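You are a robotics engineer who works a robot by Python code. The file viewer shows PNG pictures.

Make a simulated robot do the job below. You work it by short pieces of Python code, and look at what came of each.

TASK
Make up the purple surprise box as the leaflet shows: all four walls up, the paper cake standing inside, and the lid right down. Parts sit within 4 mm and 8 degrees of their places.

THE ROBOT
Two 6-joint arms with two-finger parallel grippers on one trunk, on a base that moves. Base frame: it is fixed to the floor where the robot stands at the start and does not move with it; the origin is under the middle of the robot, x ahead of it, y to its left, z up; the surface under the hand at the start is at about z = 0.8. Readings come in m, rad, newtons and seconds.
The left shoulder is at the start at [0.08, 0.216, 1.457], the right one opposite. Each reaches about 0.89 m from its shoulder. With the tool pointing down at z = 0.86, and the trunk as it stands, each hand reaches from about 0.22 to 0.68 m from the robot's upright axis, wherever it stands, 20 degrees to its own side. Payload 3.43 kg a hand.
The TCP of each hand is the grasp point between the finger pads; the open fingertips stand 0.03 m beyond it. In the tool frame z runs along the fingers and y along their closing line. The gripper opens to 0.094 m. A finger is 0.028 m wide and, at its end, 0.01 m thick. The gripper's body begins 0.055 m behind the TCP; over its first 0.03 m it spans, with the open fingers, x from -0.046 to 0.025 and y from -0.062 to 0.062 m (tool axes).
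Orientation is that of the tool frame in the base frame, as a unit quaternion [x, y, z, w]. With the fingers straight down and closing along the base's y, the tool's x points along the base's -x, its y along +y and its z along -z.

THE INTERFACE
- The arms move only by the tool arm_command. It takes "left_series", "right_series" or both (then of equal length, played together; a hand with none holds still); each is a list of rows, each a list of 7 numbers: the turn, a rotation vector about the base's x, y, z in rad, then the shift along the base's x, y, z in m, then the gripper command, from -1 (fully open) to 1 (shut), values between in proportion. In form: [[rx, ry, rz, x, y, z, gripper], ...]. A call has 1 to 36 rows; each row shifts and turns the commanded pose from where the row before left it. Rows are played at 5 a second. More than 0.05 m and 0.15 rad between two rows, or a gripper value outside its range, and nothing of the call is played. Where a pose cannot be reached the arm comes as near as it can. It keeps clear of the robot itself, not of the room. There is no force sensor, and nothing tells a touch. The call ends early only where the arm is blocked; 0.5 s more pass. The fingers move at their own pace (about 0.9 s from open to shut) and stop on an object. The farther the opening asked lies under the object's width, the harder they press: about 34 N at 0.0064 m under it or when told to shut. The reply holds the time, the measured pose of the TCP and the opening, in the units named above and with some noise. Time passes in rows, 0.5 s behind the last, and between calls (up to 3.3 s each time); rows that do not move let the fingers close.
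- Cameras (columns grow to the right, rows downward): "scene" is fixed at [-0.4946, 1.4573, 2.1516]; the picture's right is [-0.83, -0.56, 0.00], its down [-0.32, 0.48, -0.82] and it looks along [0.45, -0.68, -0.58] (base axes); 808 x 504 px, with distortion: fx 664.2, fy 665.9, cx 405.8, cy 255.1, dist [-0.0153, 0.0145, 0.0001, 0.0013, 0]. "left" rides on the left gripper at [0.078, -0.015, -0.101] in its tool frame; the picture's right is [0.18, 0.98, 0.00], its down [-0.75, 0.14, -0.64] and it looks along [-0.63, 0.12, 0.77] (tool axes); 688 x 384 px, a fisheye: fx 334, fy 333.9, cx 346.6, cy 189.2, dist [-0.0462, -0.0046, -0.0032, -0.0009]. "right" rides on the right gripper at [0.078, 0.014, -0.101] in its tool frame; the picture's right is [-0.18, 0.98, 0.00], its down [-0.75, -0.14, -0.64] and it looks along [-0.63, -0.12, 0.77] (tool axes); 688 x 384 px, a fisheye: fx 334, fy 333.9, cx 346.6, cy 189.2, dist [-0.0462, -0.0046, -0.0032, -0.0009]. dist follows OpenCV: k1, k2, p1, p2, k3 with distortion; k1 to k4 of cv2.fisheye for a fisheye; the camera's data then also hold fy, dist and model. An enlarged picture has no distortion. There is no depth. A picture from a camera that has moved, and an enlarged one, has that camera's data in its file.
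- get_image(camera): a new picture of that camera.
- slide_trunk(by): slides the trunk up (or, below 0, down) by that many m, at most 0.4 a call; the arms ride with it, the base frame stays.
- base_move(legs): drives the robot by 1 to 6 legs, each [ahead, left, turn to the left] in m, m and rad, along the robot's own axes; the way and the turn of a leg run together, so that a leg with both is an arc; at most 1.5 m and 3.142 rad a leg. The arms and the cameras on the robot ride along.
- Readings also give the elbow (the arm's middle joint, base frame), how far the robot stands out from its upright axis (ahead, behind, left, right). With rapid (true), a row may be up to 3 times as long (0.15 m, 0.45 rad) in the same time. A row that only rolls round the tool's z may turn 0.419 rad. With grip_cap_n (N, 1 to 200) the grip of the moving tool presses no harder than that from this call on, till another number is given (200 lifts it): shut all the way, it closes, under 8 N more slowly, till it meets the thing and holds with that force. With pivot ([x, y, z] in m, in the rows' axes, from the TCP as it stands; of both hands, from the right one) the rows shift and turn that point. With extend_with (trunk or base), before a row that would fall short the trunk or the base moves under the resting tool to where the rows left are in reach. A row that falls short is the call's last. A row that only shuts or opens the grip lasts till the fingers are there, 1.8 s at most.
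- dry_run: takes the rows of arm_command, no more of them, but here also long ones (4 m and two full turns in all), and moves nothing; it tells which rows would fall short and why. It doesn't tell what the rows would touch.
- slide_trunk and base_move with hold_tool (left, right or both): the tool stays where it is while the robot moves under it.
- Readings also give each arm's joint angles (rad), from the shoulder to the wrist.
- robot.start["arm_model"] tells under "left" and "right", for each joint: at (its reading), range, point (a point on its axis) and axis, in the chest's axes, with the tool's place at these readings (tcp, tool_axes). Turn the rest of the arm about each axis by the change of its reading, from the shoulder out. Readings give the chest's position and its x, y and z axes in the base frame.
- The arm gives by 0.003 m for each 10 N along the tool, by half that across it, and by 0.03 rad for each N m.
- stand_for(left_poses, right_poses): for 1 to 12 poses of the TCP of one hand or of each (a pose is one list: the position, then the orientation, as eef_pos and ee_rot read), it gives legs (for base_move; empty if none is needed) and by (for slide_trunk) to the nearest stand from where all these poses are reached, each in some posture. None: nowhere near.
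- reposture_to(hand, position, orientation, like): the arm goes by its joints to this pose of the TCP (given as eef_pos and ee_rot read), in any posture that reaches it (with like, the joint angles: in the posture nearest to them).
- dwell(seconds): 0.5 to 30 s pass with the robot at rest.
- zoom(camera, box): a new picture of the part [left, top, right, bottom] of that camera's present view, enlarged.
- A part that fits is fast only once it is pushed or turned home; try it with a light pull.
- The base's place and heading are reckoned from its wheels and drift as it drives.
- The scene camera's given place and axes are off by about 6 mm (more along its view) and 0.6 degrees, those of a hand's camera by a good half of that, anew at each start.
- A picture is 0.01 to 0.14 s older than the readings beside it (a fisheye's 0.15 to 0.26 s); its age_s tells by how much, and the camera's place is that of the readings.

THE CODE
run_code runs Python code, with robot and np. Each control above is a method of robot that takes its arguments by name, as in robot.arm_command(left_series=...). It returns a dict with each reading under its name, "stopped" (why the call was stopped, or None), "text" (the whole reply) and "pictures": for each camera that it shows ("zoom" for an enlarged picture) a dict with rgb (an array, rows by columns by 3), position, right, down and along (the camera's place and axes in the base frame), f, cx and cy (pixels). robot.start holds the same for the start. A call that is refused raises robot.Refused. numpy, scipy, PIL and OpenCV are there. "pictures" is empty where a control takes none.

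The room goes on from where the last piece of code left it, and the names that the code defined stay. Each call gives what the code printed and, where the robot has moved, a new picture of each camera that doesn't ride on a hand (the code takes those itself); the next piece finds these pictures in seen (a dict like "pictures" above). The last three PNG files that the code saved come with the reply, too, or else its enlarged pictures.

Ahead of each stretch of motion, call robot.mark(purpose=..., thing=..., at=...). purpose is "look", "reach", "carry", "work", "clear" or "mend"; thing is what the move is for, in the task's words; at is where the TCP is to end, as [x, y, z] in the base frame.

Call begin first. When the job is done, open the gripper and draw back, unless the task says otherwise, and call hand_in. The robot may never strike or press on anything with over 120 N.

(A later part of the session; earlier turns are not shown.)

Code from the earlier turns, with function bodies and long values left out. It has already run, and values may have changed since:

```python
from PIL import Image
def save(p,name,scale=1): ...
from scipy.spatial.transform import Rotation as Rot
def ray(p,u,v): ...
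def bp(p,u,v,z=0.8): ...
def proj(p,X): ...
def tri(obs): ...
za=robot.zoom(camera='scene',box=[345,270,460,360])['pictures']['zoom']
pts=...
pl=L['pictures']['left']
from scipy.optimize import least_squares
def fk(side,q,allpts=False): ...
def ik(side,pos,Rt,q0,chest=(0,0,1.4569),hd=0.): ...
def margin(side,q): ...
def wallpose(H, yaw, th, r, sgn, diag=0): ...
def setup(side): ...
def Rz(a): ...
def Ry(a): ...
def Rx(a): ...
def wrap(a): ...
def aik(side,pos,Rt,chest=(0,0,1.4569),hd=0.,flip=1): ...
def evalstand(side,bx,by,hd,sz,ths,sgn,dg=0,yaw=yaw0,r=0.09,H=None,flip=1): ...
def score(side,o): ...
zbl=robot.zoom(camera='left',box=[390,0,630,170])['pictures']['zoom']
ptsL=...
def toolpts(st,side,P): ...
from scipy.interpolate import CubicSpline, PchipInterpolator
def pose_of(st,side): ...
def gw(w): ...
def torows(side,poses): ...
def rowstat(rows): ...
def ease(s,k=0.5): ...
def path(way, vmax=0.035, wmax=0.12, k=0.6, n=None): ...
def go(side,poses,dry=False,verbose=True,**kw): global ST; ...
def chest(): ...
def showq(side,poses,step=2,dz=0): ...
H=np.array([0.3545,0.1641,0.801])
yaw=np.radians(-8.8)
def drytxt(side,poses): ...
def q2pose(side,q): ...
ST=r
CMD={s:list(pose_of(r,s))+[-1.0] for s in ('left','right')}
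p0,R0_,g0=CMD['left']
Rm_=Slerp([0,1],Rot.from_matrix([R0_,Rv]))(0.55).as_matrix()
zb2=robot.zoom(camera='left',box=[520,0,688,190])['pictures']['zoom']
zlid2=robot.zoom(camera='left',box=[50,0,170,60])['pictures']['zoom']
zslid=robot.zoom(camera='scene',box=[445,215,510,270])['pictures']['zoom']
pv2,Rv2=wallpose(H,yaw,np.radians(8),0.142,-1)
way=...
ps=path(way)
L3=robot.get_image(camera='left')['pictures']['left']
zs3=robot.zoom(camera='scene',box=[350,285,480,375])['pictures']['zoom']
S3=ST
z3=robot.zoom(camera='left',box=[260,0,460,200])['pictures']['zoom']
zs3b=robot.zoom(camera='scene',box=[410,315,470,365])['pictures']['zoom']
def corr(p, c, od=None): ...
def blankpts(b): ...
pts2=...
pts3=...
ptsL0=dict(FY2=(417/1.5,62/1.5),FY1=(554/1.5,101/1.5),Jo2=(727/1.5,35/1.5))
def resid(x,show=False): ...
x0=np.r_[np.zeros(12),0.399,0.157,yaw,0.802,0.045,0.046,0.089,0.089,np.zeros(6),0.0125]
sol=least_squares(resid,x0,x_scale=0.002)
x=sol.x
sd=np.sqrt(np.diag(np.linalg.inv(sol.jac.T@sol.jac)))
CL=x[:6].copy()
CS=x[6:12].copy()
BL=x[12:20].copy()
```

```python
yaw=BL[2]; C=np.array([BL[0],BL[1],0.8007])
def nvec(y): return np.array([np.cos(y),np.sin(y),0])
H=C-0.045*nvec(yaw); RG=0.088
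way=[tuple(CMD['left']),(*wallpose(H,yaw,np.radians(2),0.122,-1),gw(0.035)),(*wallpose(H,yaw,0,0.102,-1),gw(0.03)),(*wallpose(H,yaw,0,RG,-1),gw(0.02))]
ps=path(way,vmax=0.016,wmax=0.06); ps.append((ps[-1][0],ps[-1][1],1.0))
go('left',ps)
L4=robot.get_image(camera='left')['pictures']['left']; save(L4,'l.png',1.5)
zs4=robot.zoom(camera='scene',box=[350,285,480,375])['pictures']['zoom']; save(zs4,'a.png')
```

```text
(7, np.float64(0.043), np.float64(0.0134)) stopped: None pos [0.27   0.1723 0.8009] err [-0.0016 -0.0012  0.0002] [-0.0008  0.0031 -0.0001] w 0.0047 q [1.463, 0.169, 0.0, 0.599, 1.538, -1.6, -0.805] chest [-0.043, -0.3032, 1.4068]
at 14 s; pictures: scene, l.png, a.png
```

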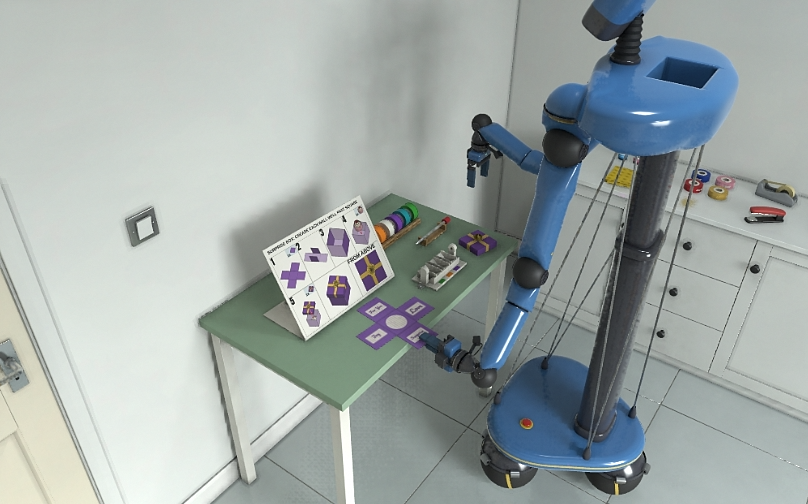

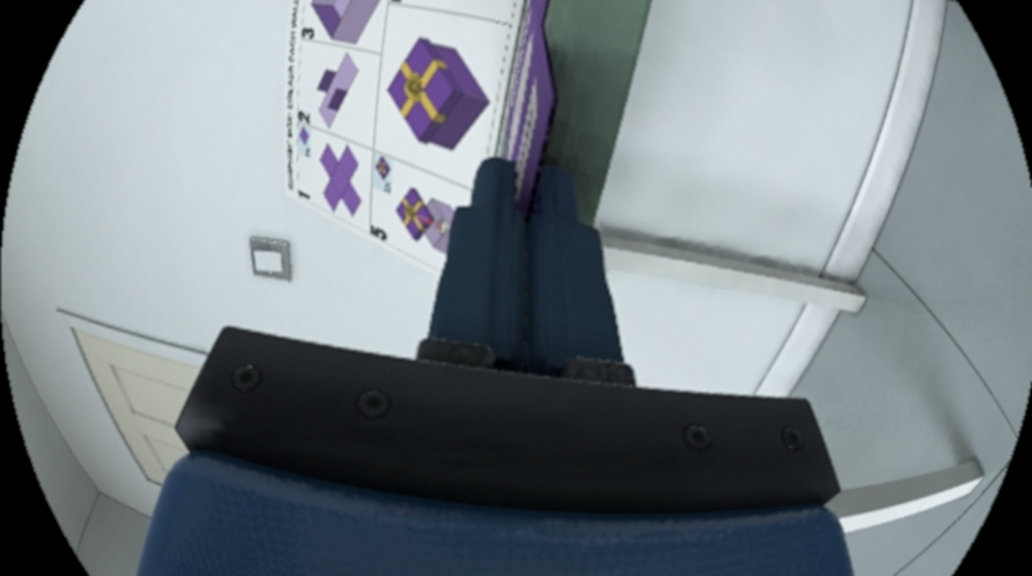

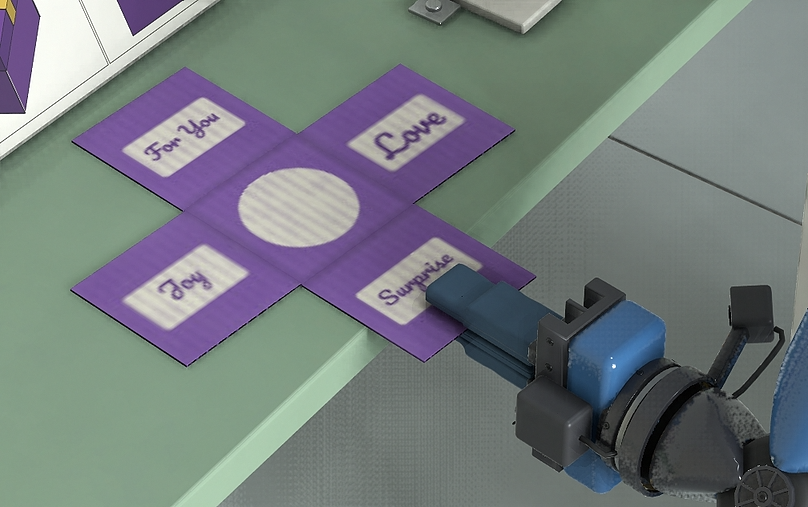

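```python
def arcposes(H,yaw,th0,th1,r0,r1,g=1.0,step=6.5,k=0.6,sgn=-1):
    n=max(2,int(np.ceil(abs(th1-th0)/step*(1+k/2)))); out=[]
    for i in range(n):
        s=ease((i+1)/n,k); out.append((*wallpose(H,yaw,np.radians(th0+(th1-th0)*s),r0+(r1-r0)*min(1,s*1.5),sgn),g))
    return out
RA=0.0893
robot.mark(purpose='work',thing='near wall of the purple surprise box (crease past square)',at=[float(x) for x in wallpose(H,yaw,np.radians(112),RA,-1)[0]])
ps=arcposes(H,yaw,0,112,RG,RA); go('left',ps)
S5=ST
L5=robot.get_image(camera='left')['pictures']['left']; save(L5,'l.png',1.5)
zs5=robot.zoom(camera='scene',box=[340,270,470,360])['pictures']['zoom']; save(zs5,'a.png')
```

```text
(23, np.float64(0.11), np.float64(0.0098)) stopped: None pos [0.3899 0.1539 0.8847] err [-0.0018 -0.0014  0.0012] [-0.0011  0.0042 -0.0045] w 0.0047 q [0.49, 0.374, 0.0, 1.286, -0.248, -1.965, 0.864] chest [-0.0428, -0.3036, 1.4068]
at 19 s; pictures: scene, l.png, a.png
```

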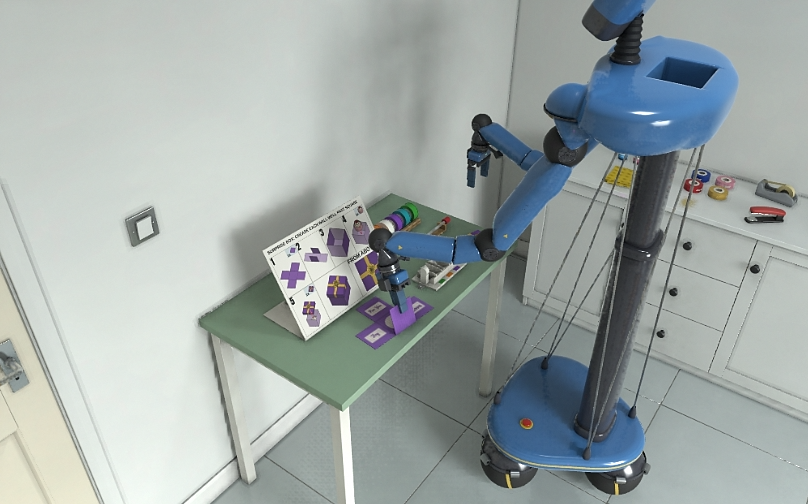

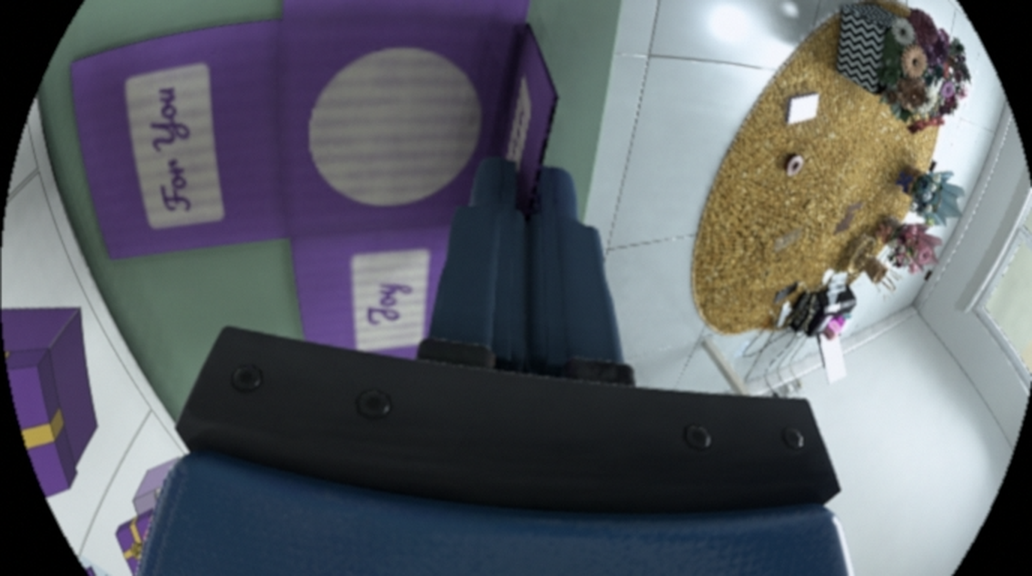

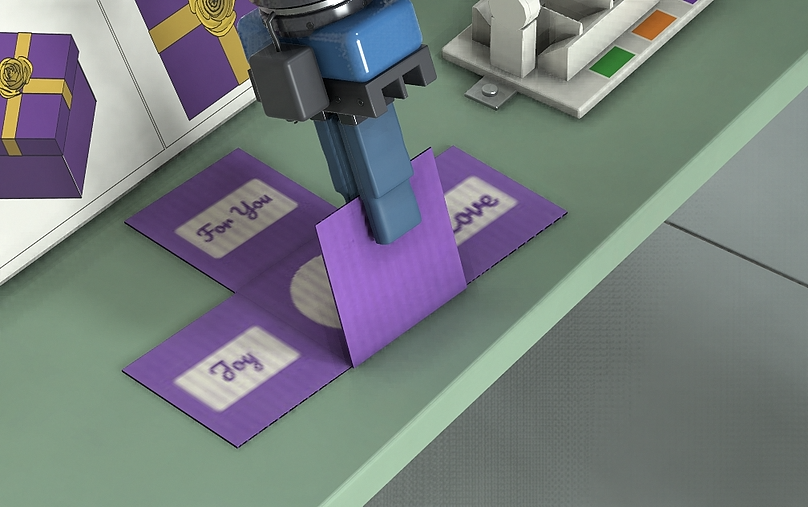

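```python
HX,HY,LA,LB=BL[4:8]
def boxpts(c,yw,ang,tilt=(0,0)):
    # ang: fold angles (deg) of Su, FY, Jo, Lo
    a=np.radians(ang); D={}
    D['c_near_left']=(-HX,HY,0);D['c_near_right']=(-HX,-HY,0);D['c_far_left']=(HX,HY,0);D['c_far_right']=(HX,-HY,0)
    for k,sy in (('Su1',-1),('Su2',1)): D[k]=(-HX-LA*np.cos(a[0]),sy*HY,LA*np.sin(a[0]))
    for k,sy in (('FY2',-1),('FY1',1)): D[k]=(HX+LA*np.cos(a[1]),sy*HY,LA*np.sin(a[1]))
    for k,sx in (('Jo1',-1),('Jo2',1)): D[k]=(sx*HX,HY+LB*np.cos(a[2]),LB*np.sin(a[2]))
    for k,sx in (('Lo2',-1),('Lo1',1)): D[k]=(sx*HX,-HY-LB*np.cos(a[3]),LB*np.sin(a[3]))
    Rr=Rz(yw)@Ry(tilt[1])@Rx(tilt[0])
    return {k:Rr@np.array(v)+c for k,v in D.items()}
def fitbox(views,c0,yw0,ang0,fixz=0.0005,fixt=0.003,show=True,prior=None):
    def f(x,sh=False):
        B=boxpts(x[:3],x[3],np.degrees(x[4:8]),x[8:10]); out=[]
        for p,P in views:
            e=proj(p,[B[k] for k in P])-np.array(list(P.values())); out.append(e.ravel()/1.5)
            if sh: print({k:tuple(np.round(ee,1)) for k,ee in zip(P,e.tolist())}.__repr__().replace('np.float64',''))
        w=np.array([0.005 if a==0 else 0.5 for a in ang0])
        out+=[[(x[2]-BL[3])/fixz],x[8:10]/fixt,(x[4:8]-np.radians(ang0))/w,(x[:2]-np.array(c0[:2]))/0.05]
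        return np.concatenate(out)
    s=least_squares(f,np.r_[c0[:2],BL[3],yw0,np.radians(ang0),0,0],x_scale=0.01); x=s.x
    if show: f(x,True); print('centre',x[:3],'yaw',np.degrees(x[3]).round(2),'walls Su FY Jo Lo',np.degrees(x[4:8]).round(1),'tilt',np.degrees(x[8:10]).round(2))
    return x
P5=dict(FY1=(124,222),FY2=(238,148),Lo1=(452,146),Lo2=(568,212),c_near_right=(466,287),c_near_left=(354,367),Jo1=(238,446),Jo2=(122,370),c_far_left=(235,292),Su2=(316,226),Su1=(431,147))
P5h={k:(u/1.5,v/1.5) for k,(u,v) in dict(FY2=(72,61),FY1=(109,259),c_far_right=(282,20),c_far_left=(290,238),Su1=(555,95)).items()}
fitbox([(corr(zs5,CS),P5)],C,yaw,[112,0,0,0]); fitbox([(corr(L5,CL),P5h)],C,yaw,[112,0,0,0])
fitbox([(corr(zs5,CS),P5),(corr(L5,CL),P5h)],C,yaw,[112,0,0,0])
robot.mark(purpose='work',thing='near wall of the purple surprise box (ease back, see where it rests)',at=[float(x) for x in wallpose(H,yaw,np.radians(90),RA,-1)[0]])
ps=arcposes(H,yaw,112,90,RA,RA+0.0005); ps[-1]=(ps[-1][0],ps[-1][1],1.0); ps.append((ps[-1][0],ps[-1][1],gw(0.05)))
go('left',ps); S6=ST
L6=robot.get_image(camera='left')['pictures']['left']; save(L6,'l.png',1.5)
zs6=robot.zoom(camera='scene',box=[340,270,470,360])['pictures']['zoom']; save(zs6,'a.png')
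```

```text
{'FY1': ((-0.3), (0.5)), 'FY2': ((-0.1), (0.8)), 'Lo1': ((1.0), (-0.2)), 'Lo2': ((0.6), (0.2)), 'c_near_right': ((-0.2), (-1.2)), 'c_near_left': ((-1.6), (-0.2)), 'Jo1': ((-0.1), (2.2)), 'Jo2': ((-1.1), (0.7)), 'c_far_left': ((0.7), (1.3)), 'Su2': ((-0.1), (-2.5)), 'Su1': ((1.2), (-2.0))}
centre [0.4067 0.1532 0.801 ] yaw -8.85 walls Su FY Jo Lo [107.4   0.1   0.2   0. ] tilt [ 0.04 -0.13]
{'FY2': ((-2.5), (-0.5)), 'FY1': ((-0.7), (2.4)), 'c_far_right': ((2.0), (-2.1)), 'c_far_left': ((0.2), (1.4)), 'Su1': ((-0.0), (0.2))}
centre [0.4052 0.1519 0.8006] yaw -9.61 walls Su FY Jo Lo [109.7  -0.2  -0.    0. ] tilt [-0.02  0.13]
{'FY1': ((1.6), (1.3)), 'FY2': ((2.0), (1.9)), 'Lo1': ((3.0), (0.3)), 'Lo2': ((2.2), (0.7)), 'c_near_right': ((0.8), (-0.9)), 'c_near_left': ((-1.0), (-0.2)), 'Jo1': ((0.1), (1.8)), 'Jo2': ((-0.3), (0.4)), 'c_far_left': ((1.9), (1.3)), 'Su2': ((-1.2), (-3.0)), 'Su1': ((0.5), (-2.1))}
{'FY2': ((-4.5), (2.5)), 'FY1': ((-1.3), (3.9)), 'c_far_right': ((-1.9), (-0.7)), 'c_far_left': ((-1.7), (2.0)), 'Su1': ((0.7), (0.5))}
centre [0.4068 0.1519 0.7999] yaw -9.11 walls Su FY Jo Lo [108.2  -0.2   0.2   0.1] tilt [0.02 0.04]
(6, np.float64(0.099), np.float64(0.0089)) stopped: None pos [0.3571 0.1579 0.8899] err [-0.0015 -0.0024 -0.0006] [-0.0015 -0.0013 -0.0048] w 0.05 q [0.656, 0.138, 0.0, 1.682, 0.002, -1.82, 0.761] chest [-0.0427, -0.3032, 1.4068]
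at 21 s; pictures: scene, l.png, a.png
```

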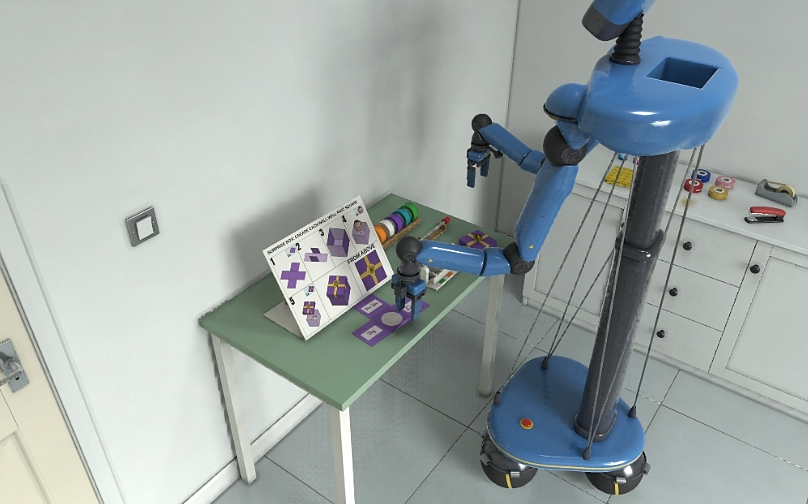

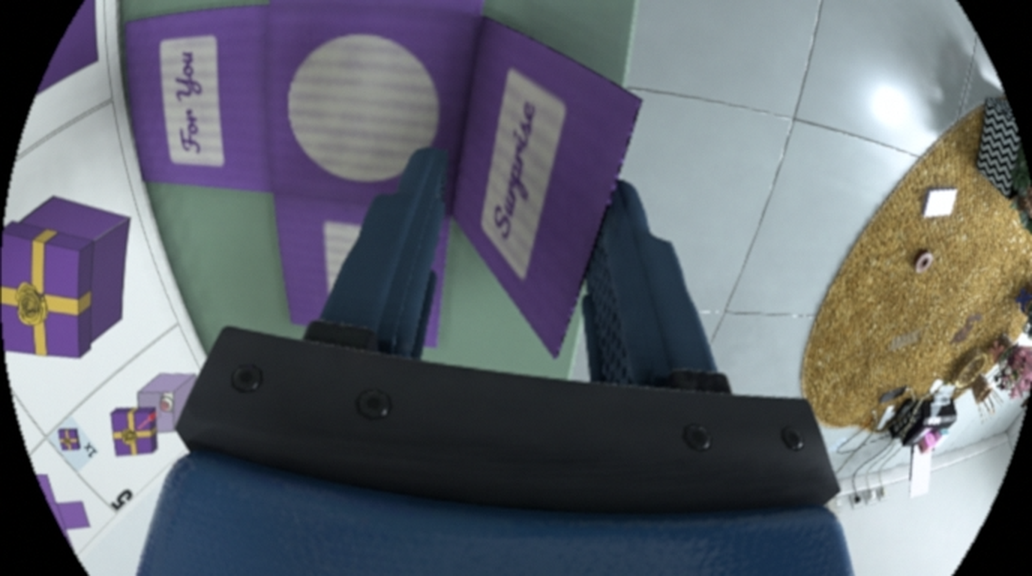

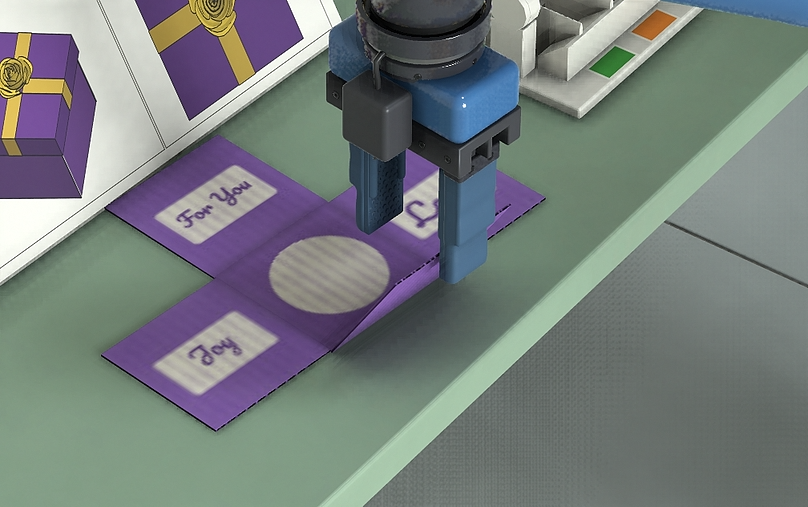

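```python
P6=dict(FY1=(104,207),FY2=(219,135),Lo2=(546,199),c_near_left=(332,352),Jo1=(217,430),Jo2=(101,355),c_far_left=(214,278),c_far_right=(329,202),Su2=(394,286),Su1=(511,205))
P6h={k:(u/1.5,v/1.5) for k,(u,v) in dict(FY2=(126,22),FY1=(146,180),c_far_right=(268,5),c_far_left=(273,191),Su1=(641,99),Su2=(557,357),c_near_right=(483,16),c_near_left=(452,214),Jo2=(290,323)).items()}
fitbox([(corr(zs6,CS),P6)],C,yaw,[65,0,0,0]); fitbox([(corr(L6,CL),P6h)],C,yaw,[65,0,0,0])
x6=fitbox([(corr(zs6,CS),P6),(corr(L6,CL),P6h)],C,yaw,[65,0,0,0])
print('leaflet foot',bp(corr(zs6,CS),0,287,0.8),bp(corr(zs6,CS),340,30,0.8),bp(corr(L6,CL),146/1.5,182/1.5,0.8),bp(corr(L6,CL),123/1.5,22/1.5,0.8))
print(boxpts(x6[:3],x6[3],np.degrees(x6[4:8])))
z=robot.zoom(camera='scene',box=[345,285,395,325])['pictures']['zoom']; save(z,'a.png')
z=robot.zoom(camera='left',box=[280,0,460,250])['pictures']['zoom']; save(z,'b.png')
```

```text
{'FY1': ((0.3), (1.0)), 'FY2': ((-0.3), (0.2)), 'Lo2': ((1.2), (-0.5)), 'c_near_left': ((-1.8), (-0.8)), 'Jo1': ((-1.7), (1.7)), 'Jo2': ((-1.2), (-0.1)), 'c_far_left': ((0.9), (0.2)), 'c_far_right': ((0.1), (-0.1)), 'Su2': ((1.8), (-1.0)), 'Su1': ((0.7), (-1.0))}
centre [0.4235 0.1495 0.801 ] yaw -9.02 walls Su FY Jo Lo [57.5  0.1  0.1 -0. ] tilt [ 0.01 -0.08]
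{'FY2': ((-1.3), (-0.4)), 'FY1': ((-3.0), (0.5)), 'c_far_right': ((-0.3), (-1.1)), 'c_far_left': ((-0.3), (1.5)), 'Su1': ((1.0), (-0.7)), 'Su2': ((-0.3), (2.5)), 'c_near_right': ((-0.1), (-1.6)), 'c_near_left': ((0.6), (1.4)), 'Jo2': ((1.1), (0.5))}
centre [0.4224 0.1488 0.8001] yaw -8.89 walls Su FY Jo Lo [60.7 -0.2 -0.   0. ] tilt [-0.07  0.07]
{'FY1': ((1.0), (2.1)), 'FY2': ((0.4), (1.2)), 'Lo2': ((1.7), (0.2)), 'c_near_left': ((-1.4), (0.0)), 'Jo1': ((-1.3), (2.4)), 'Jo2': ((-0.6), (0.6)), 'c_far_left': ((1.4), (1.1)), 'c_far_right': ((0.6), (0.7)), 'Su2': ((-0.3), (-2.9)), 'Su1': ((-1.3), (-2.8))}
{'FY2': ((-2.5), (-0.2)), 'FY1': ((-4.4), (0.6)), 'c_far_right': ((-1.7), (-0.8)), 'c_far_left': ((-1.8), (1.5)), 'Su1': ((3.9), (-0.1)), 'Su2': ((2.1), (0.6)), 'c_near_right': ((-2.1), (-1.2)), 'c_near_left': ((-1.4), (1.4)), 'Jo2': ((-0.6), (0.6))}
centre [0.4237 0.1489 0.7999] yaw -9.05 walls Su FY Jo Lo [58.7 -0.   0.2  0. ] tilt [-0.02 -0.08]
leaflet foot [0.5687 0.2593 0.8   ] [ 0.5484 -0.042   0.8   ] [0.5568 0.1744 0.8   ] [0.5472 0.0832 0.8   ]
{'c_near_left': array([0.3873, 0.201 , 0.7999]), 'c_near_right': array([0.3729, 0.1107, 0.7999]), 'c_far_left': array([0.4744, 0.1871, 0.7999]), 'c_far_right': array([0.46  , 0.0968, 0.7999]), 'Su1': array([0.3274, 0.1179, 0.8758]), 'Su2': array([0.3418, 0.2082, 0.8758]), 'FY2': array([0.5476, 0.0828, 0.7999]), 'FY1': array([0.562 , 0.1731, 0.7999]), 'Jo1': array([0.4011, 0.2873, 0.8002]), 'Jo2': array([0.4881, 0.2734, 0.8002]), 'Lo2': array([0.3592, 0.0243, 0.8   ]), 'Lo1': array([0.4462, 0.0105, 0.8   ])}
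at 21 s; pictures: a.png, b.png
```

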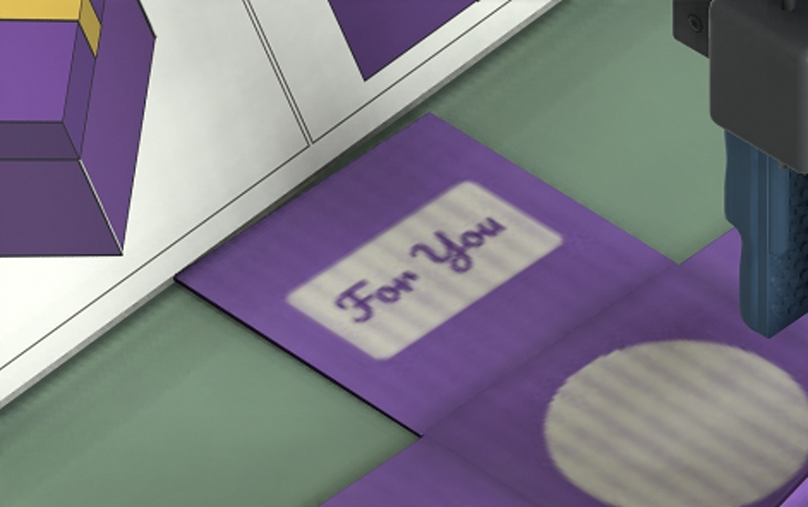

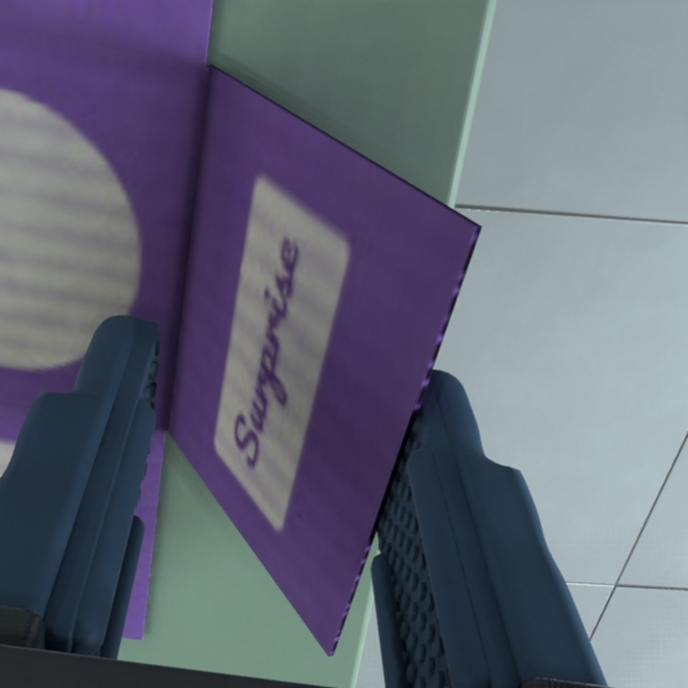

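```python
yaw=x6[3]; C=np.array([x6[0]-0.0007,x6[1],0.8007]); H=C-0.045*nvec(yaw)
tgt=wallpose(H,yaw,np.radians(57),0.089,-1)
robot.mark(purpose='reach',thing='near wall of the purple surprise box (grip anew to crease further)',at=[float(x) for x in tgt[0]])
ps=path([tuple(CMD['left']),(*tgt,gw(0.05))]); go('left',ps); S7=ST
L7=robot.get_image(camera='left')['pictures']['left']; save(L7,'l.png',1.5)
zs7=robot.zoom(camera='scene',box=[340,270,470,360])['pictures']['zoom']; save(zs7,'a.png')
z7=robot.zoom(camera='left',box=[260,0,460,250])['pictures']['zoom']; save(z7,'b.png')
```

```text
(7, np.float64(0.106), np.float64(0.0059)) stopped: None pos [0.3295 0.1624 0.8763] err [-0.0011 -0.0012  0.001 ] [ 0.0013 -0.0026  0.0034] w 0.05 q [0.969, -0.094, 0.0, 1.796, 0.518, -1.447, 0.447] chest [-0.043, -0.3032, 1.4068]
at 22 s; pictures: scene, l.png, a.png, b.png
```

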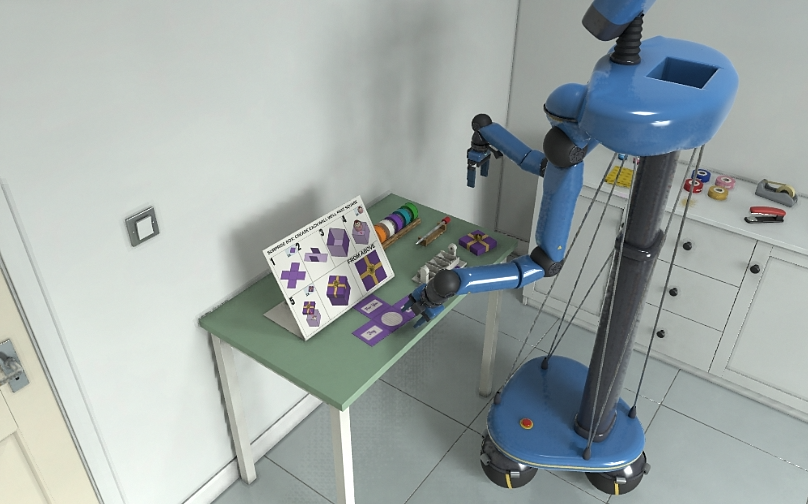

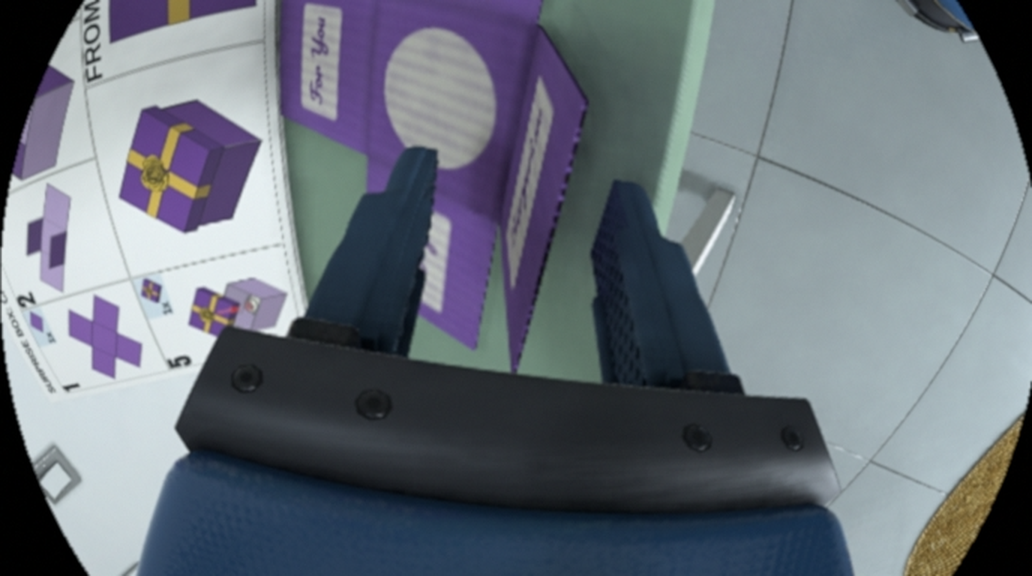

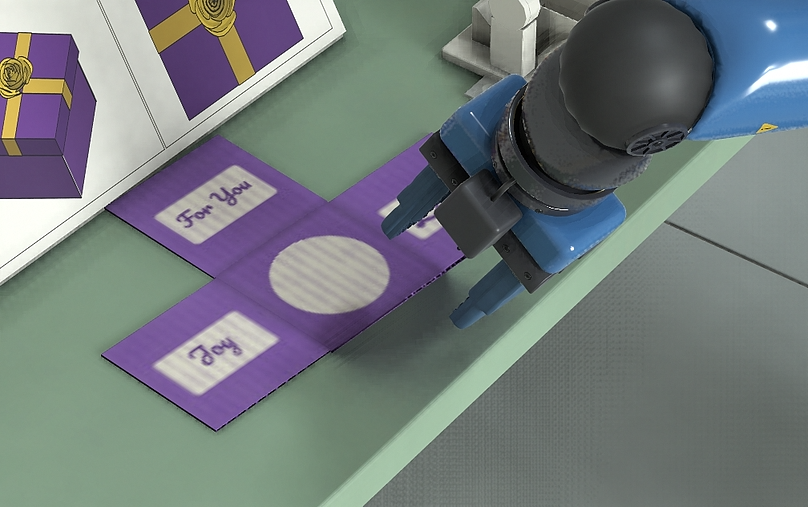

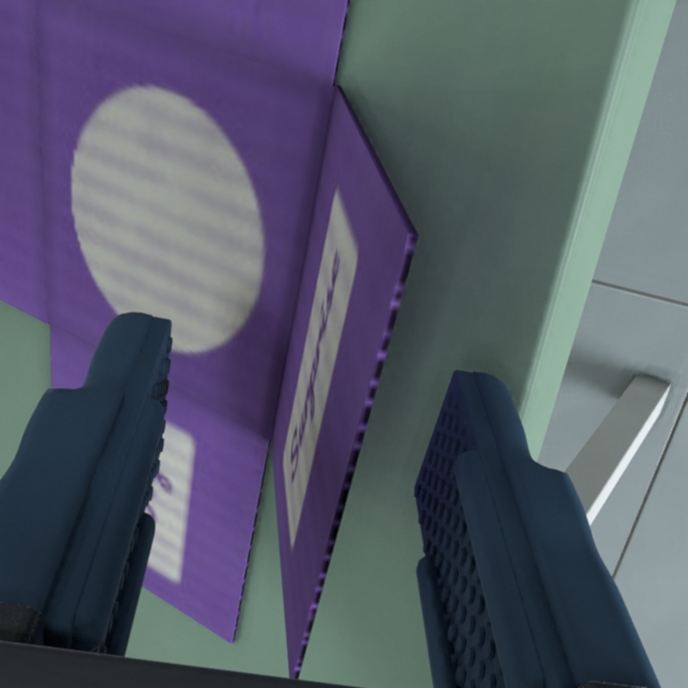

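```python
P7z=dict(Su1=(411,235),Su2=(293,679),c_near_right=(334,86),c_near_left=(270,440),Jo1=(233,642),c_far_left=(50,324))
P7s=dict(FY1=(104,207),FY2=(219,135),c_near_left=(332,352),Jo1=(217,430),Jo2=(101,355),c_far_left=(214,278),c_far_right=(329,202))
fitbox([(corr(z7,CL),P7z)],C,yaw,[57,0,0,0])
x7=fitbox([(corr(zs7,CS),P7s),(corr(z7,CL),P7z)],C,yaw,[57,0,0,0])
# table edge line
EDGE=lambda y: 0.3103+0.0394*y
c,hd=chest()
# after the half turn: wall Su on the far side
yw2=np.radians(-4); C2=np.array([EDGE(0.165)+0.085,0.165,0.8007]); H2=C2+0.045*nvec(yw2)
for th in (90,110,130,140,150,160):
    print(th,aik('left',*wallpose(H2,yw2+np.pi,np.radians(th),0.089,-1),c,hd))
for th in (0,20,40,60,90,110,130,140):
    print('near',th,[aik('left',*wallpose(C2-0.045*nvec(yw2),yw2,np.radians(th),0.089,-1,np.radians(dg)),c,hd) for dg in (35,)])
```

```text
{'Su1': ((0.2), (-0.4)), 'Su2': ((-0.3), (3.3)), 'c_near_right': ((-1.1), (-0.7)), 'c_near_left': ((-0.5), (-1.0)), 'Jo1': ((0.1), (-0.7)), 'c_far_left': ((0.9), (-0.1))}
centre [0.4259 0.1494 0.8002] yaw -8.96 walls Su FY Jo Lo [51.7 -0.   0.1  0. ] tilt [ 0.07 -0.13]
{'FY1': ((-1.0), (0.4)), 'FY2': ((-1.7), (-0.4)), 'c_near_left': ((-3.4), (-1.9)), 'Jo1': ((-3.2), (0.7)), 'Jo2': ((-2.6), (-1.0)), 'c_far_left': ((-0.5), (-0.7)), 'c_far_right': ((-1.4), (-1.0))}
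{'Su1': ((0.6), (-1.2)), 'Su2': ((-0.8), (5.2)), 'c_near_right': ((1.6), (-2.5)), 'c_near_left': ((1.2), (-0.9)), 'Jo1': ((1.3), (-0.3)), 'c_far_left': ((1.8), (-0.9))}
centre [0.425  0.1489 0.8006] yaw -9.02 walls Su FY Jo Lo [52.  -0.   0.1 -0. ] tilt [-0.02 -0.06]
90 (array([ 0.5449,  0.355 ,  0.    ,  1.3774, -0.    , -1.7325, -2.1867]), np.float64(0.5728016609362104))
110 (array([ 0.6897,  0.1293,  0.    ,  1.6344,  0.2385, -1.5077, -2.3159]), np.float64(0.520361626592041))
130 (array([ 0.8681, -0.0348,  0.    ,  1.6665,  0.5823, -1.2321, -2.5945]), np.float64(0.5131907033064068))
140 (array([ 0.9585, -0.0791,  0.    ,  1.599 ,  0.8125, -1.1298, -2.8131]), np.float64(0.5281091788552033))
150 (array([ 1.04  , -0.0904,  0.    ,  1.4754,  1.0743, -1.0815, -3.0758]), np.float64(0.553860188672711))
160 (array([ 1.1047, -0.0638,  0.    ,  1.2914,  1.3438, -1.0976,  2.9239]), np.float64(0.5883056540325027))
near 0 [(array([ 1.2251, -0.213 ,  0.    ,  1.0304,  2.2676, -0.9707, -0.9771]), np.float64(0.6286201150830708))]
near 20 [(array([ 1.1377, -0.3828,  0.    ,  1.5149,  1.7432, -0.5521, -0.5846]), np.float64(0.5458613919347299))]
near 40 [(array([ 0.9178, -0.4202,  0.    ,  1.8049,  0.52  , -0.434 ,  0.5104]), np.float64(0.48083710061236035))]
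near 60 [(array([ 0.6733, -0.3306,  0.    ,  1.9266, -0.1962, -0.8342,  1.0688]), np.float64(0.4504825256950455))]
near 90 [(array([ 0.4157, -0.041 ,  0.    ,  1.7724, -0.537 , -1.4365,  1.0768]), np.float64(0.4886463140335999))]
near 110 [(array([ 0.318 ,  0.1815,  0.    ,  1.4579, -0.6943, -1.6653,  1.0117]), np.float64(0.5573436729510696))]
near 130 [(array([ 0.2586,  0.4448,  0.    ,  0.9294, -0.8118, -1.7558,  1.0177]), np.float64(0.6414040089805247))]
near 140 [(None, np.float64(0.6847804138605458))]
at 22 s; pictures: none, as the robot has not moved
```

```python
yaw=x7[3]; C=np.array([0.4245,0.149,0.8007]); H=C-0.045*nvec(yaw)
def heldpose(Cc,yw,th,r,dz=0.):
    # yw: inward direction of the held wall; Cc: centre of the box floor
    return wallpose(np.array([Cc[0],Cc[1],0.8007+dz])-0.045*nvec(yw),yw,np.radians(th),r,-1)
def heldpath(keys,r,g=1.0,k=0.5,wmax=0.125,vmax=0.03):
    # keys: rows of (cx,cy,yaw_deg,theta_deg,dz)
    K=np.array(keys,float); t=[0]
    for a,b in zip(K[:-1],K[1:]):
        t.append(t[-1]+max(np.radians(np.hypot(b[2]-a[2],b[3]-a[3]))/wmax,np.hypot(*(b[:2]-a[:2]))/vmax,0.3))
    t=np.array(t); sp=PchipInterpolator(t,K); n=max(2,int(np.ceil(t[-1]*(1+k/2))))
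    while True:
        out=[]; v0=K[0]; prev=heldpose(v0[:2],np.radians(v0[2]),v0[3],r,v0[4]); mx=0
        for i in range(n):
            v=sp(ease((i+1)/n,k)*t[-1]); P=heldpose(v[:2],np.radians(v[2]),v[3],r,v[4]); out.append((*P,g))
            mx=max(mx,Rot.from_matrix(P[1]@prev[1].T).magnitude()); prev=P
        if mx<0.146: return out
        n+=1
RA=0.0895
y0=np.degrees(yaw)
keys=[(C[0],C[1],y0,52,0),(0.397,0.168,y0,88,0.001),(0.395,0.17,y0-80,90,0.0015),(0.398,0.168,-168,90,0.0005)]
turn=heldpath(keys,RA,k=0.3)
cre=heldpath([(0.398,0.168,-168,90,0.0005),(0.398,0.168,-168,149,0.0003)],RA)
print(len(turn),len(cre)); showq('left',turn+cre,4)
print(drytxt('left',(turn+cre)[::2]+[cre[-1]]))
```

```text
36 11
[0.3282 0.1664 0.8761] tip [0.3443 0.1638 0.8509] [ 0.9779 -0.0824  0.      1.787   0.517  -1.4569  0.4396] 0.485
[0.3434 0.1731 0.8896] tip [0.3485 0.1723 0.86  ] [ 0.7738  0.0735  0.      1.7485  0.1417 -1.7157  0.6664] 0.494
[0.3499 0.1768 0.8912] tip [0.3507 0.1767 0.8613] [ 0.7103  0.1462  0.      1.6733  0.0226 -1.8016  0.6853] 0.512
[0.355  0.1909 0.8915] tip [0.3553 0.1908 0.8615] [ 0.7224  0.1899  0.      1.617   0.0117 -1.8027  0.361 ] 0.524
[0.3719 0.2086 0.8916] tip [0.3719 0.2085 0.8616] [ 0.7232  0.2608  0.      1.5207  0.0029 -1.782  -0.1826] 0.545
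[0.3943 0.215  0.8917] tip [0.3943 0.215  0.8617] [ 0.7004  0.3213  0.      1.4338  0.     -1.7551 -0.6862] 0.562
[0.4131 0.2112 0.8916] tip [0.4131 0.2112 0.8616] [ 0.6691  0.357   0.      1.3803  0.     -1.7374 -1.0759] 0.572
[0.4283 0.2007 0.8913] tip [0.4283 0.2007 0.8613] [ 0.6329  0.3744  0.      1.3532  0.     -1.7276 -1.4313] 0.577
[0.4381 0.1873 0.891 ] tip [0.4381 0.1873 0.861 ] [ 0.5986  0.375   0.      1.3512 -0.     -1.7262 -1.7425] 0.578
[0.4369 0.1763 0.8905] tip [0.4386 0.1766 0.8606] [ 0.5905  0.3202  0.      1.4306  0.0221 -1.6963 -1.9497] 0.563
[0.4034 0.1692 0.8814] tip [0.4164 0.1719 0.8545] [ 0.7053  0.0281  0.      1.7202  0.2173 -1.3461 -2.0731] 0.501
[0.3739 0.1629 0.8573] tip [0.3967 0.1677 0.8384] [ 0.8733 -0.1881  0.      1.6926  0.6859 -0.8601 -2.5191] 0.507
[0.367  0.1614 0.8471] tip [0.3921 0.1668 0.8316] [ 0.9277 -0.2147  0.      1.6085  0.9623 -0.7593 -2.8003] 0.526
every row is in reach
at 22 s; pictures: scene
```

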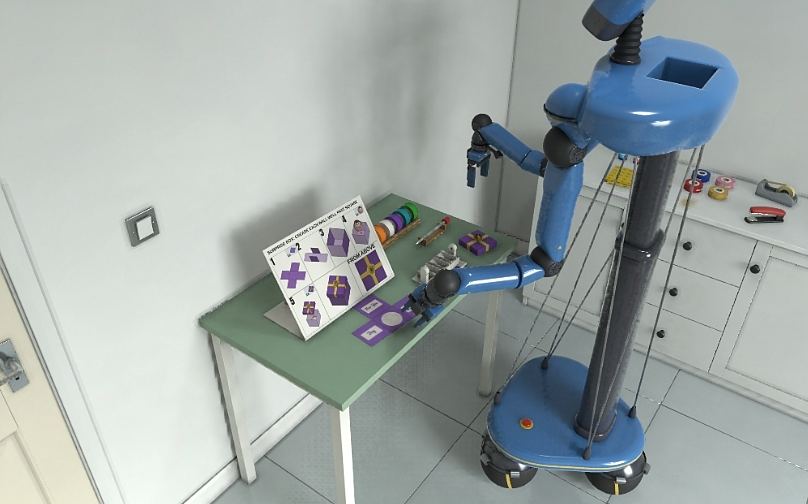

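```python
tgt=heldpose(C,yaw,52,RA-0.0005)
ps=path([tuple(CMD['left']),(*tgt,gw(0.015))],n=2)+[(*tgt,1.0)]
o=go('left',ps); assert o['left_gripper_width']<0.008 and not o['stopped']
YC=-172
keys=[(C[0],C[1],y0,52,0),(0.397,0.168,y0,88,0.001),(0.395,0.17,y0-80,90,0.0015),(0.398,0.168,YC,90,0.0005)]
turn=heldpath(keys,RA,k=0.3)
robot.mark(purpose='carry',thing='purple surprise box (turn it so that the opposite wall overhangs)',at=[float(x) for x in turn[-1][0]])
o=go('left',turn); assert not o['stopped']
zs8=robot.zoom(camera='scene',box=[340,270,470,360])['pictures']['zoom']; save(zs8,'a.png')
L8=robot.get_image(camera='left')['pictures']['left']; save(L8,'l.png',1.5)
```

```text
(3, np.float64(0.044), np.float64(0.0033)) stopped: None pos [0.324  0.1639 0.8707] err [-0.0019 -0.0007 -0.0001] [-0.0013  0.0032  0.0011] w 0.0048 q [1.028, -0.112, 0.0, 1.766, 0.614, -1.407, 0.361] chest [-0.043, -0.3032, 1.4068]
(36, np.float64(0.143), np.float64(0.0065)) stopped: None pos [0.4398 0.1774 0.8913] err [-0.002  -0.0001  0.0005] [0.0025 0.0031 0.005 ] w 0.0048 q [0.579, 0.361, 0.0, 1.375, -0.003, -1.735, -1.943] chest [-0.0429, -0.3032, 1.4068]
(1, np.float64(0.068), np.float64(0.0033)) stopped: None pos [0.4412 0.1739 0.8899] err [-0.0014 -0.0004 -0.0008] [0.0026 0.003  0.0005] w 0.0048 q [0.571, 0.36, 0.0, 1.374, -0.003, -1.735, -2.004] chest [-0.0429, -0.3033, 1.4068]
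at 32 s; pictures: scene, a.png, l.png
```

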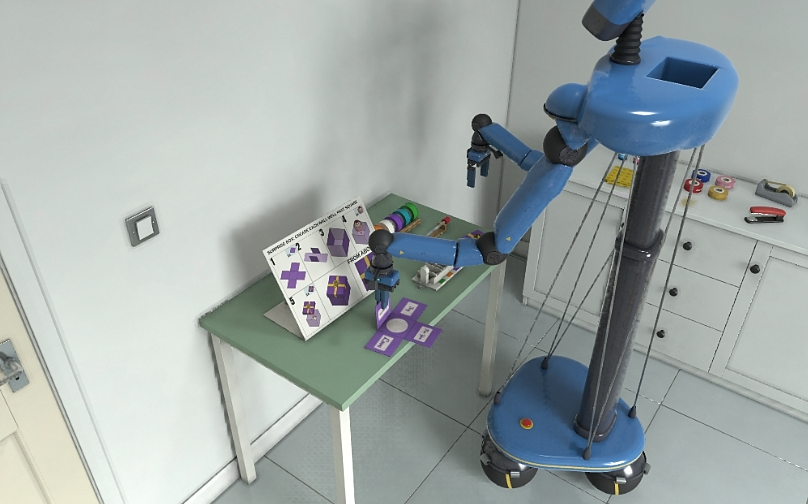

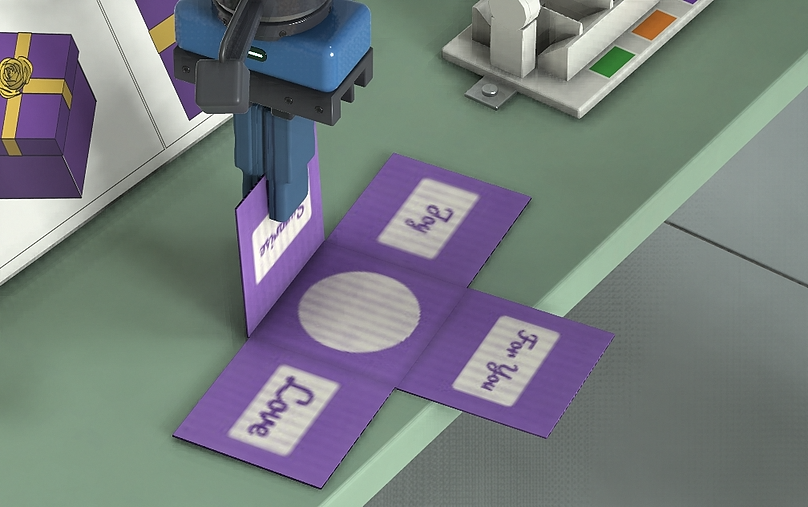

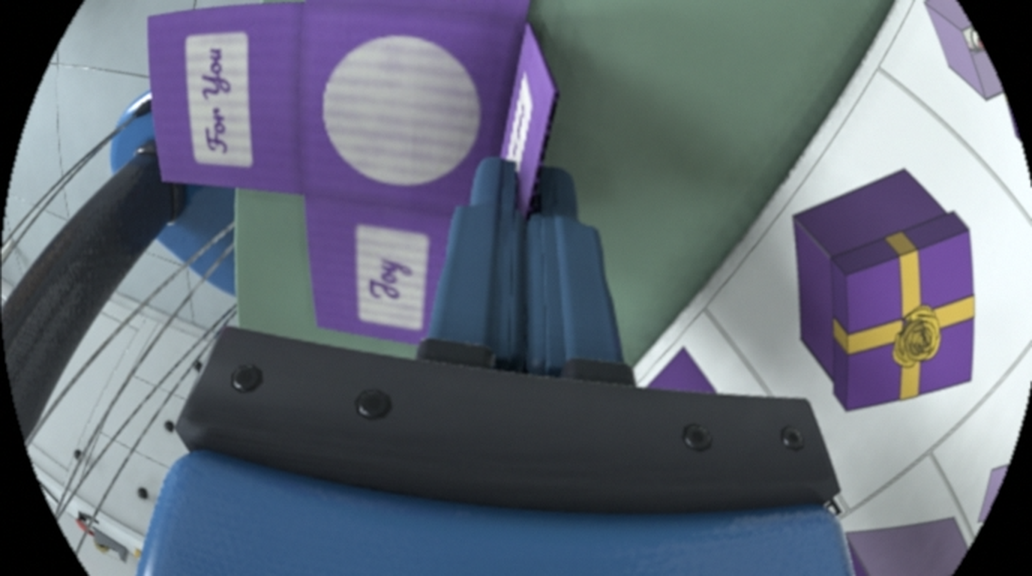

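```python
cre=heldpath([(0.398,0.168,YC,90,0.0005),(0.398,0.168,YC,149,0.0003)],RA)
robot.mark(purpose='work',thing='first wall of the purple surprise box (crease well past square)',at=[float(x) for x in cre[-1][0]])
o=go('left',cre); S9=ST
zs9=robot.zoom(camera='scene',box=[340,270,470,360])['pictures']['zoom']; save(zs9,'a.png')
L9=robot.get_image(camera='left')['pictures']['left']; save(L9,'l.png',1.5)
z9=robot.zoom(camera='left',box=[200,0,400,200])['pictures']['zoom']; save(z9,'b.png')
```

```text
(11, np.float64(0.117), np.float64(0.0105)) stopped: None pos [0.3671 0.1634 0.8513] err [ 0.0005 -0.0002  0.0042] [ 0.001  -0.0053 -0.0027] w 0.0049 q [0.972, -0.194, 0.0, 1.6, 1.002, -0.857, -2.878] chest [-0.0418, -0.3047, 1.406]
at 35 s; pictures: scene, a.png, l.png, b.png
```

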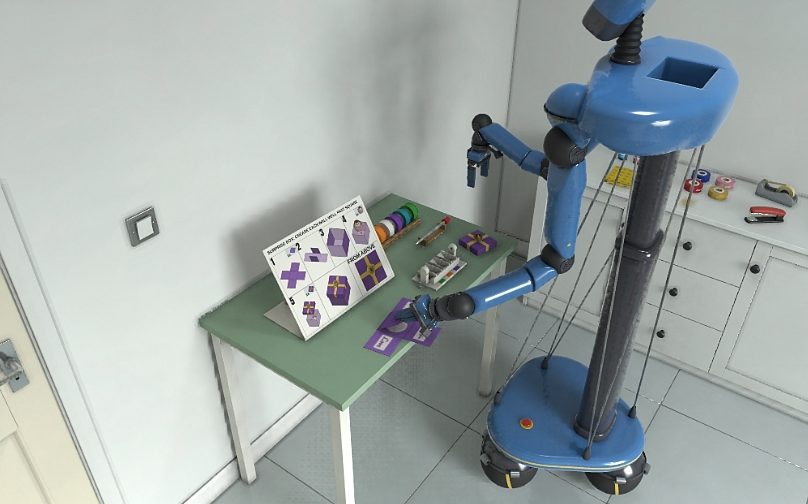

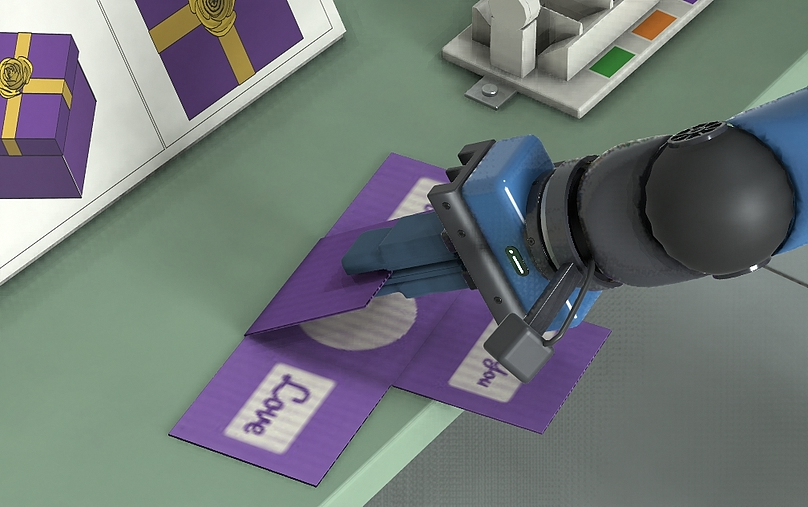

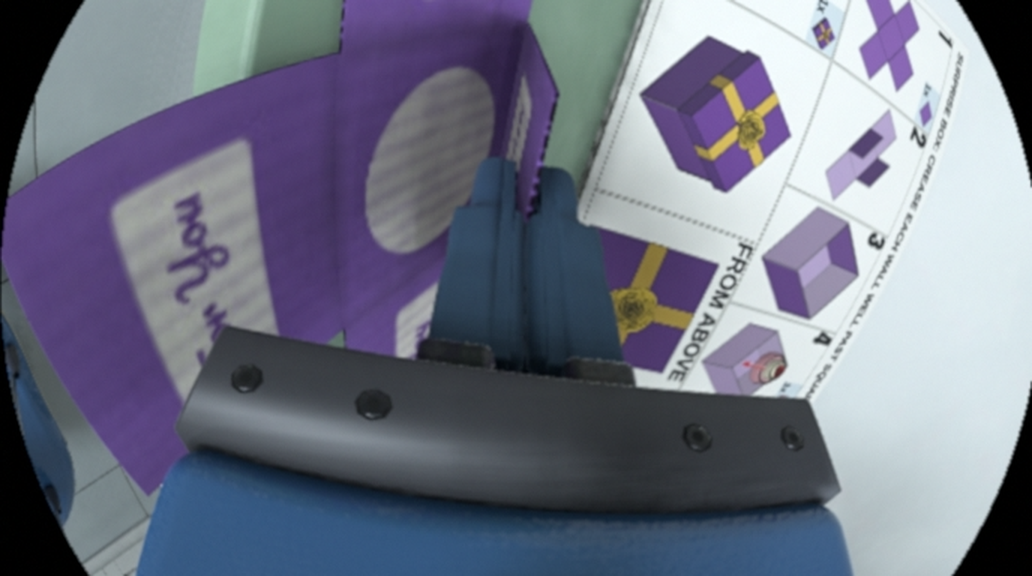

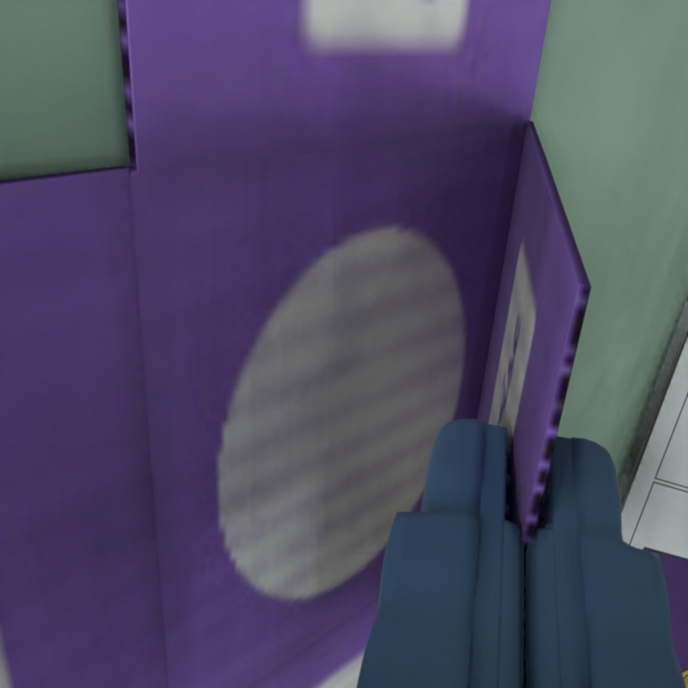

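```python
P9=dict(Lo2=(168,435),Lo1=(317,486),c_far_right=(391,386),FY2=(542,433),FY1=(612,330),Jo1=(391,152),c_near_right=(246,334),c_near_left=(321,238),Su1=(363,309))
P9z=dict(c_far_right=(133,169),c_near_right=(527,123),Su1=(583,286))
P9h={k:(u/1.5,v/1.5) for k,(u,v) in dict(FY1=(148,495),c_far_left=(345,332)).items()}
x9=fitbox([(corr(zs9,CS),P9),(corr(z9,CL),P9z)],(0.398,0.168),np.radians(YC),[146,0.01,0,0],fixz=0.004,fixt=0.05)
x9=fitbox([(corr(zs9,CS),P9)],(0.398,0.168),np.radians(YC),[146,0.01,0,0],fixz=0.002,fixt=0.05)
print(ST['text'])
# wall edge direction in the tool frame
def intool(st,X): p,Rm=pose_of(st,'left'); return Rm.T@(X-p)
B=boxpts(x9[:3],x9[3],np.degrees(x9[4:8]),x9[8:10])
print({k:intool(S9,B[k]) for k in ('Su1','c_near_right','Su2','c_near_left')})
```

```text
{'Lo2': ((-0.1), (2.9)), 'Lo1': ((0.2), (6.0)), 'c_far_right': ((0.4), (4.2)), 'FY2': ((0.5), (0.6)), 'FY1': ((-0.5), (-0.6)), 'Jo1': ((-0.2), (1.0)), 'c_near_right': ((-0.2), (5.3)), 'c_near_left': ((1.2), (3.2)), 'Su1': ((3.6), (0.9))}
{'c_far_right': ((2.4), (-0.1)), 'c_near_right': ((1.9), (2.6)), 'Su1': ((0.4), (0.9))}
centre [0.3954 0.1648 0.7971] yaw -172.21 walls Su FY Jo Lo [144.9   4.3   0.1   0.7] tilt [0.55 1.05]
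{'Lo2': ((-1.2), (0.1)), 'Lo1': ((-1.0), (1.1)), 'c_far_right': ((-0.3), (-1.2)), 'FY2': ((-0.0), (0.3)), 'FY1': ((-0.7), (-0.3)), 'Jo1': ((-0.2), (-0.7)), 'c_near_right': ((-0.9), (2.0)), 'c_near_left': ((0.9), (0.7)), 'Su1': ((3.4), (-2.1))}
centre [0.3953 0.1655 0.8005] yaw -172.34 walls Su FY Jo Lo [146.2   1.   -0.1   0.1] tilt [ 0.27 -0.06]
clock: 34.7
left_eef_pos: [0.3671, 0.1634, 0.8513]
left_ee_rot: [0.571, 0.655, 0.373, 0.325]
left_gripper_width: 0.0049
left_joint angles: [0.972, -0.194, 0.0, 1.6, 1.002, -0.857, -2.878]
left_elbow: [0.0177, -0.1158, 1.0428]
right_eef_pos: [0.5294, -0.5796, 0.9584]
right_ee_rot: [-0.001, 1.0, 0.002, 0.0]
right_gripper_width: 0.0937
right_joint angles: [0.122, 0.426, 0.0, 1.489, 0.0, -1.916, -0.122]
right_elbow: [0.2205, -0.5427, 1.0913]
left joints allow a turn about the tool's z of: [0.0, -5.76]
trunk travel left (down, up): [-0.738, 0.102]
robot x, y, heading: [-0.0424, -0.2993, 0.005]
stands out: [0.617, 0.392, 0.554, 0.367]
chest position: [-0.0418, -0.3047, 1.406]
chest axes: [[1.0, 0.0011, -0.0001], [-0.0011, 1.0, 0.0009], [0.0001, -0.0009, 1.0]]
{'Su1': array([ 0.0442, -0.0021, -0.0003]), 'c_near_right': array([ 0.0437, -0.007 ,  0.0883]), 'Su2': array([-0.0472, -0.0018, -0.0008]), 'c_near_left': array([-0.0477, -0.0067,  0.0878])}
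at 35 s; pictures: none, as the robot has not moved
```

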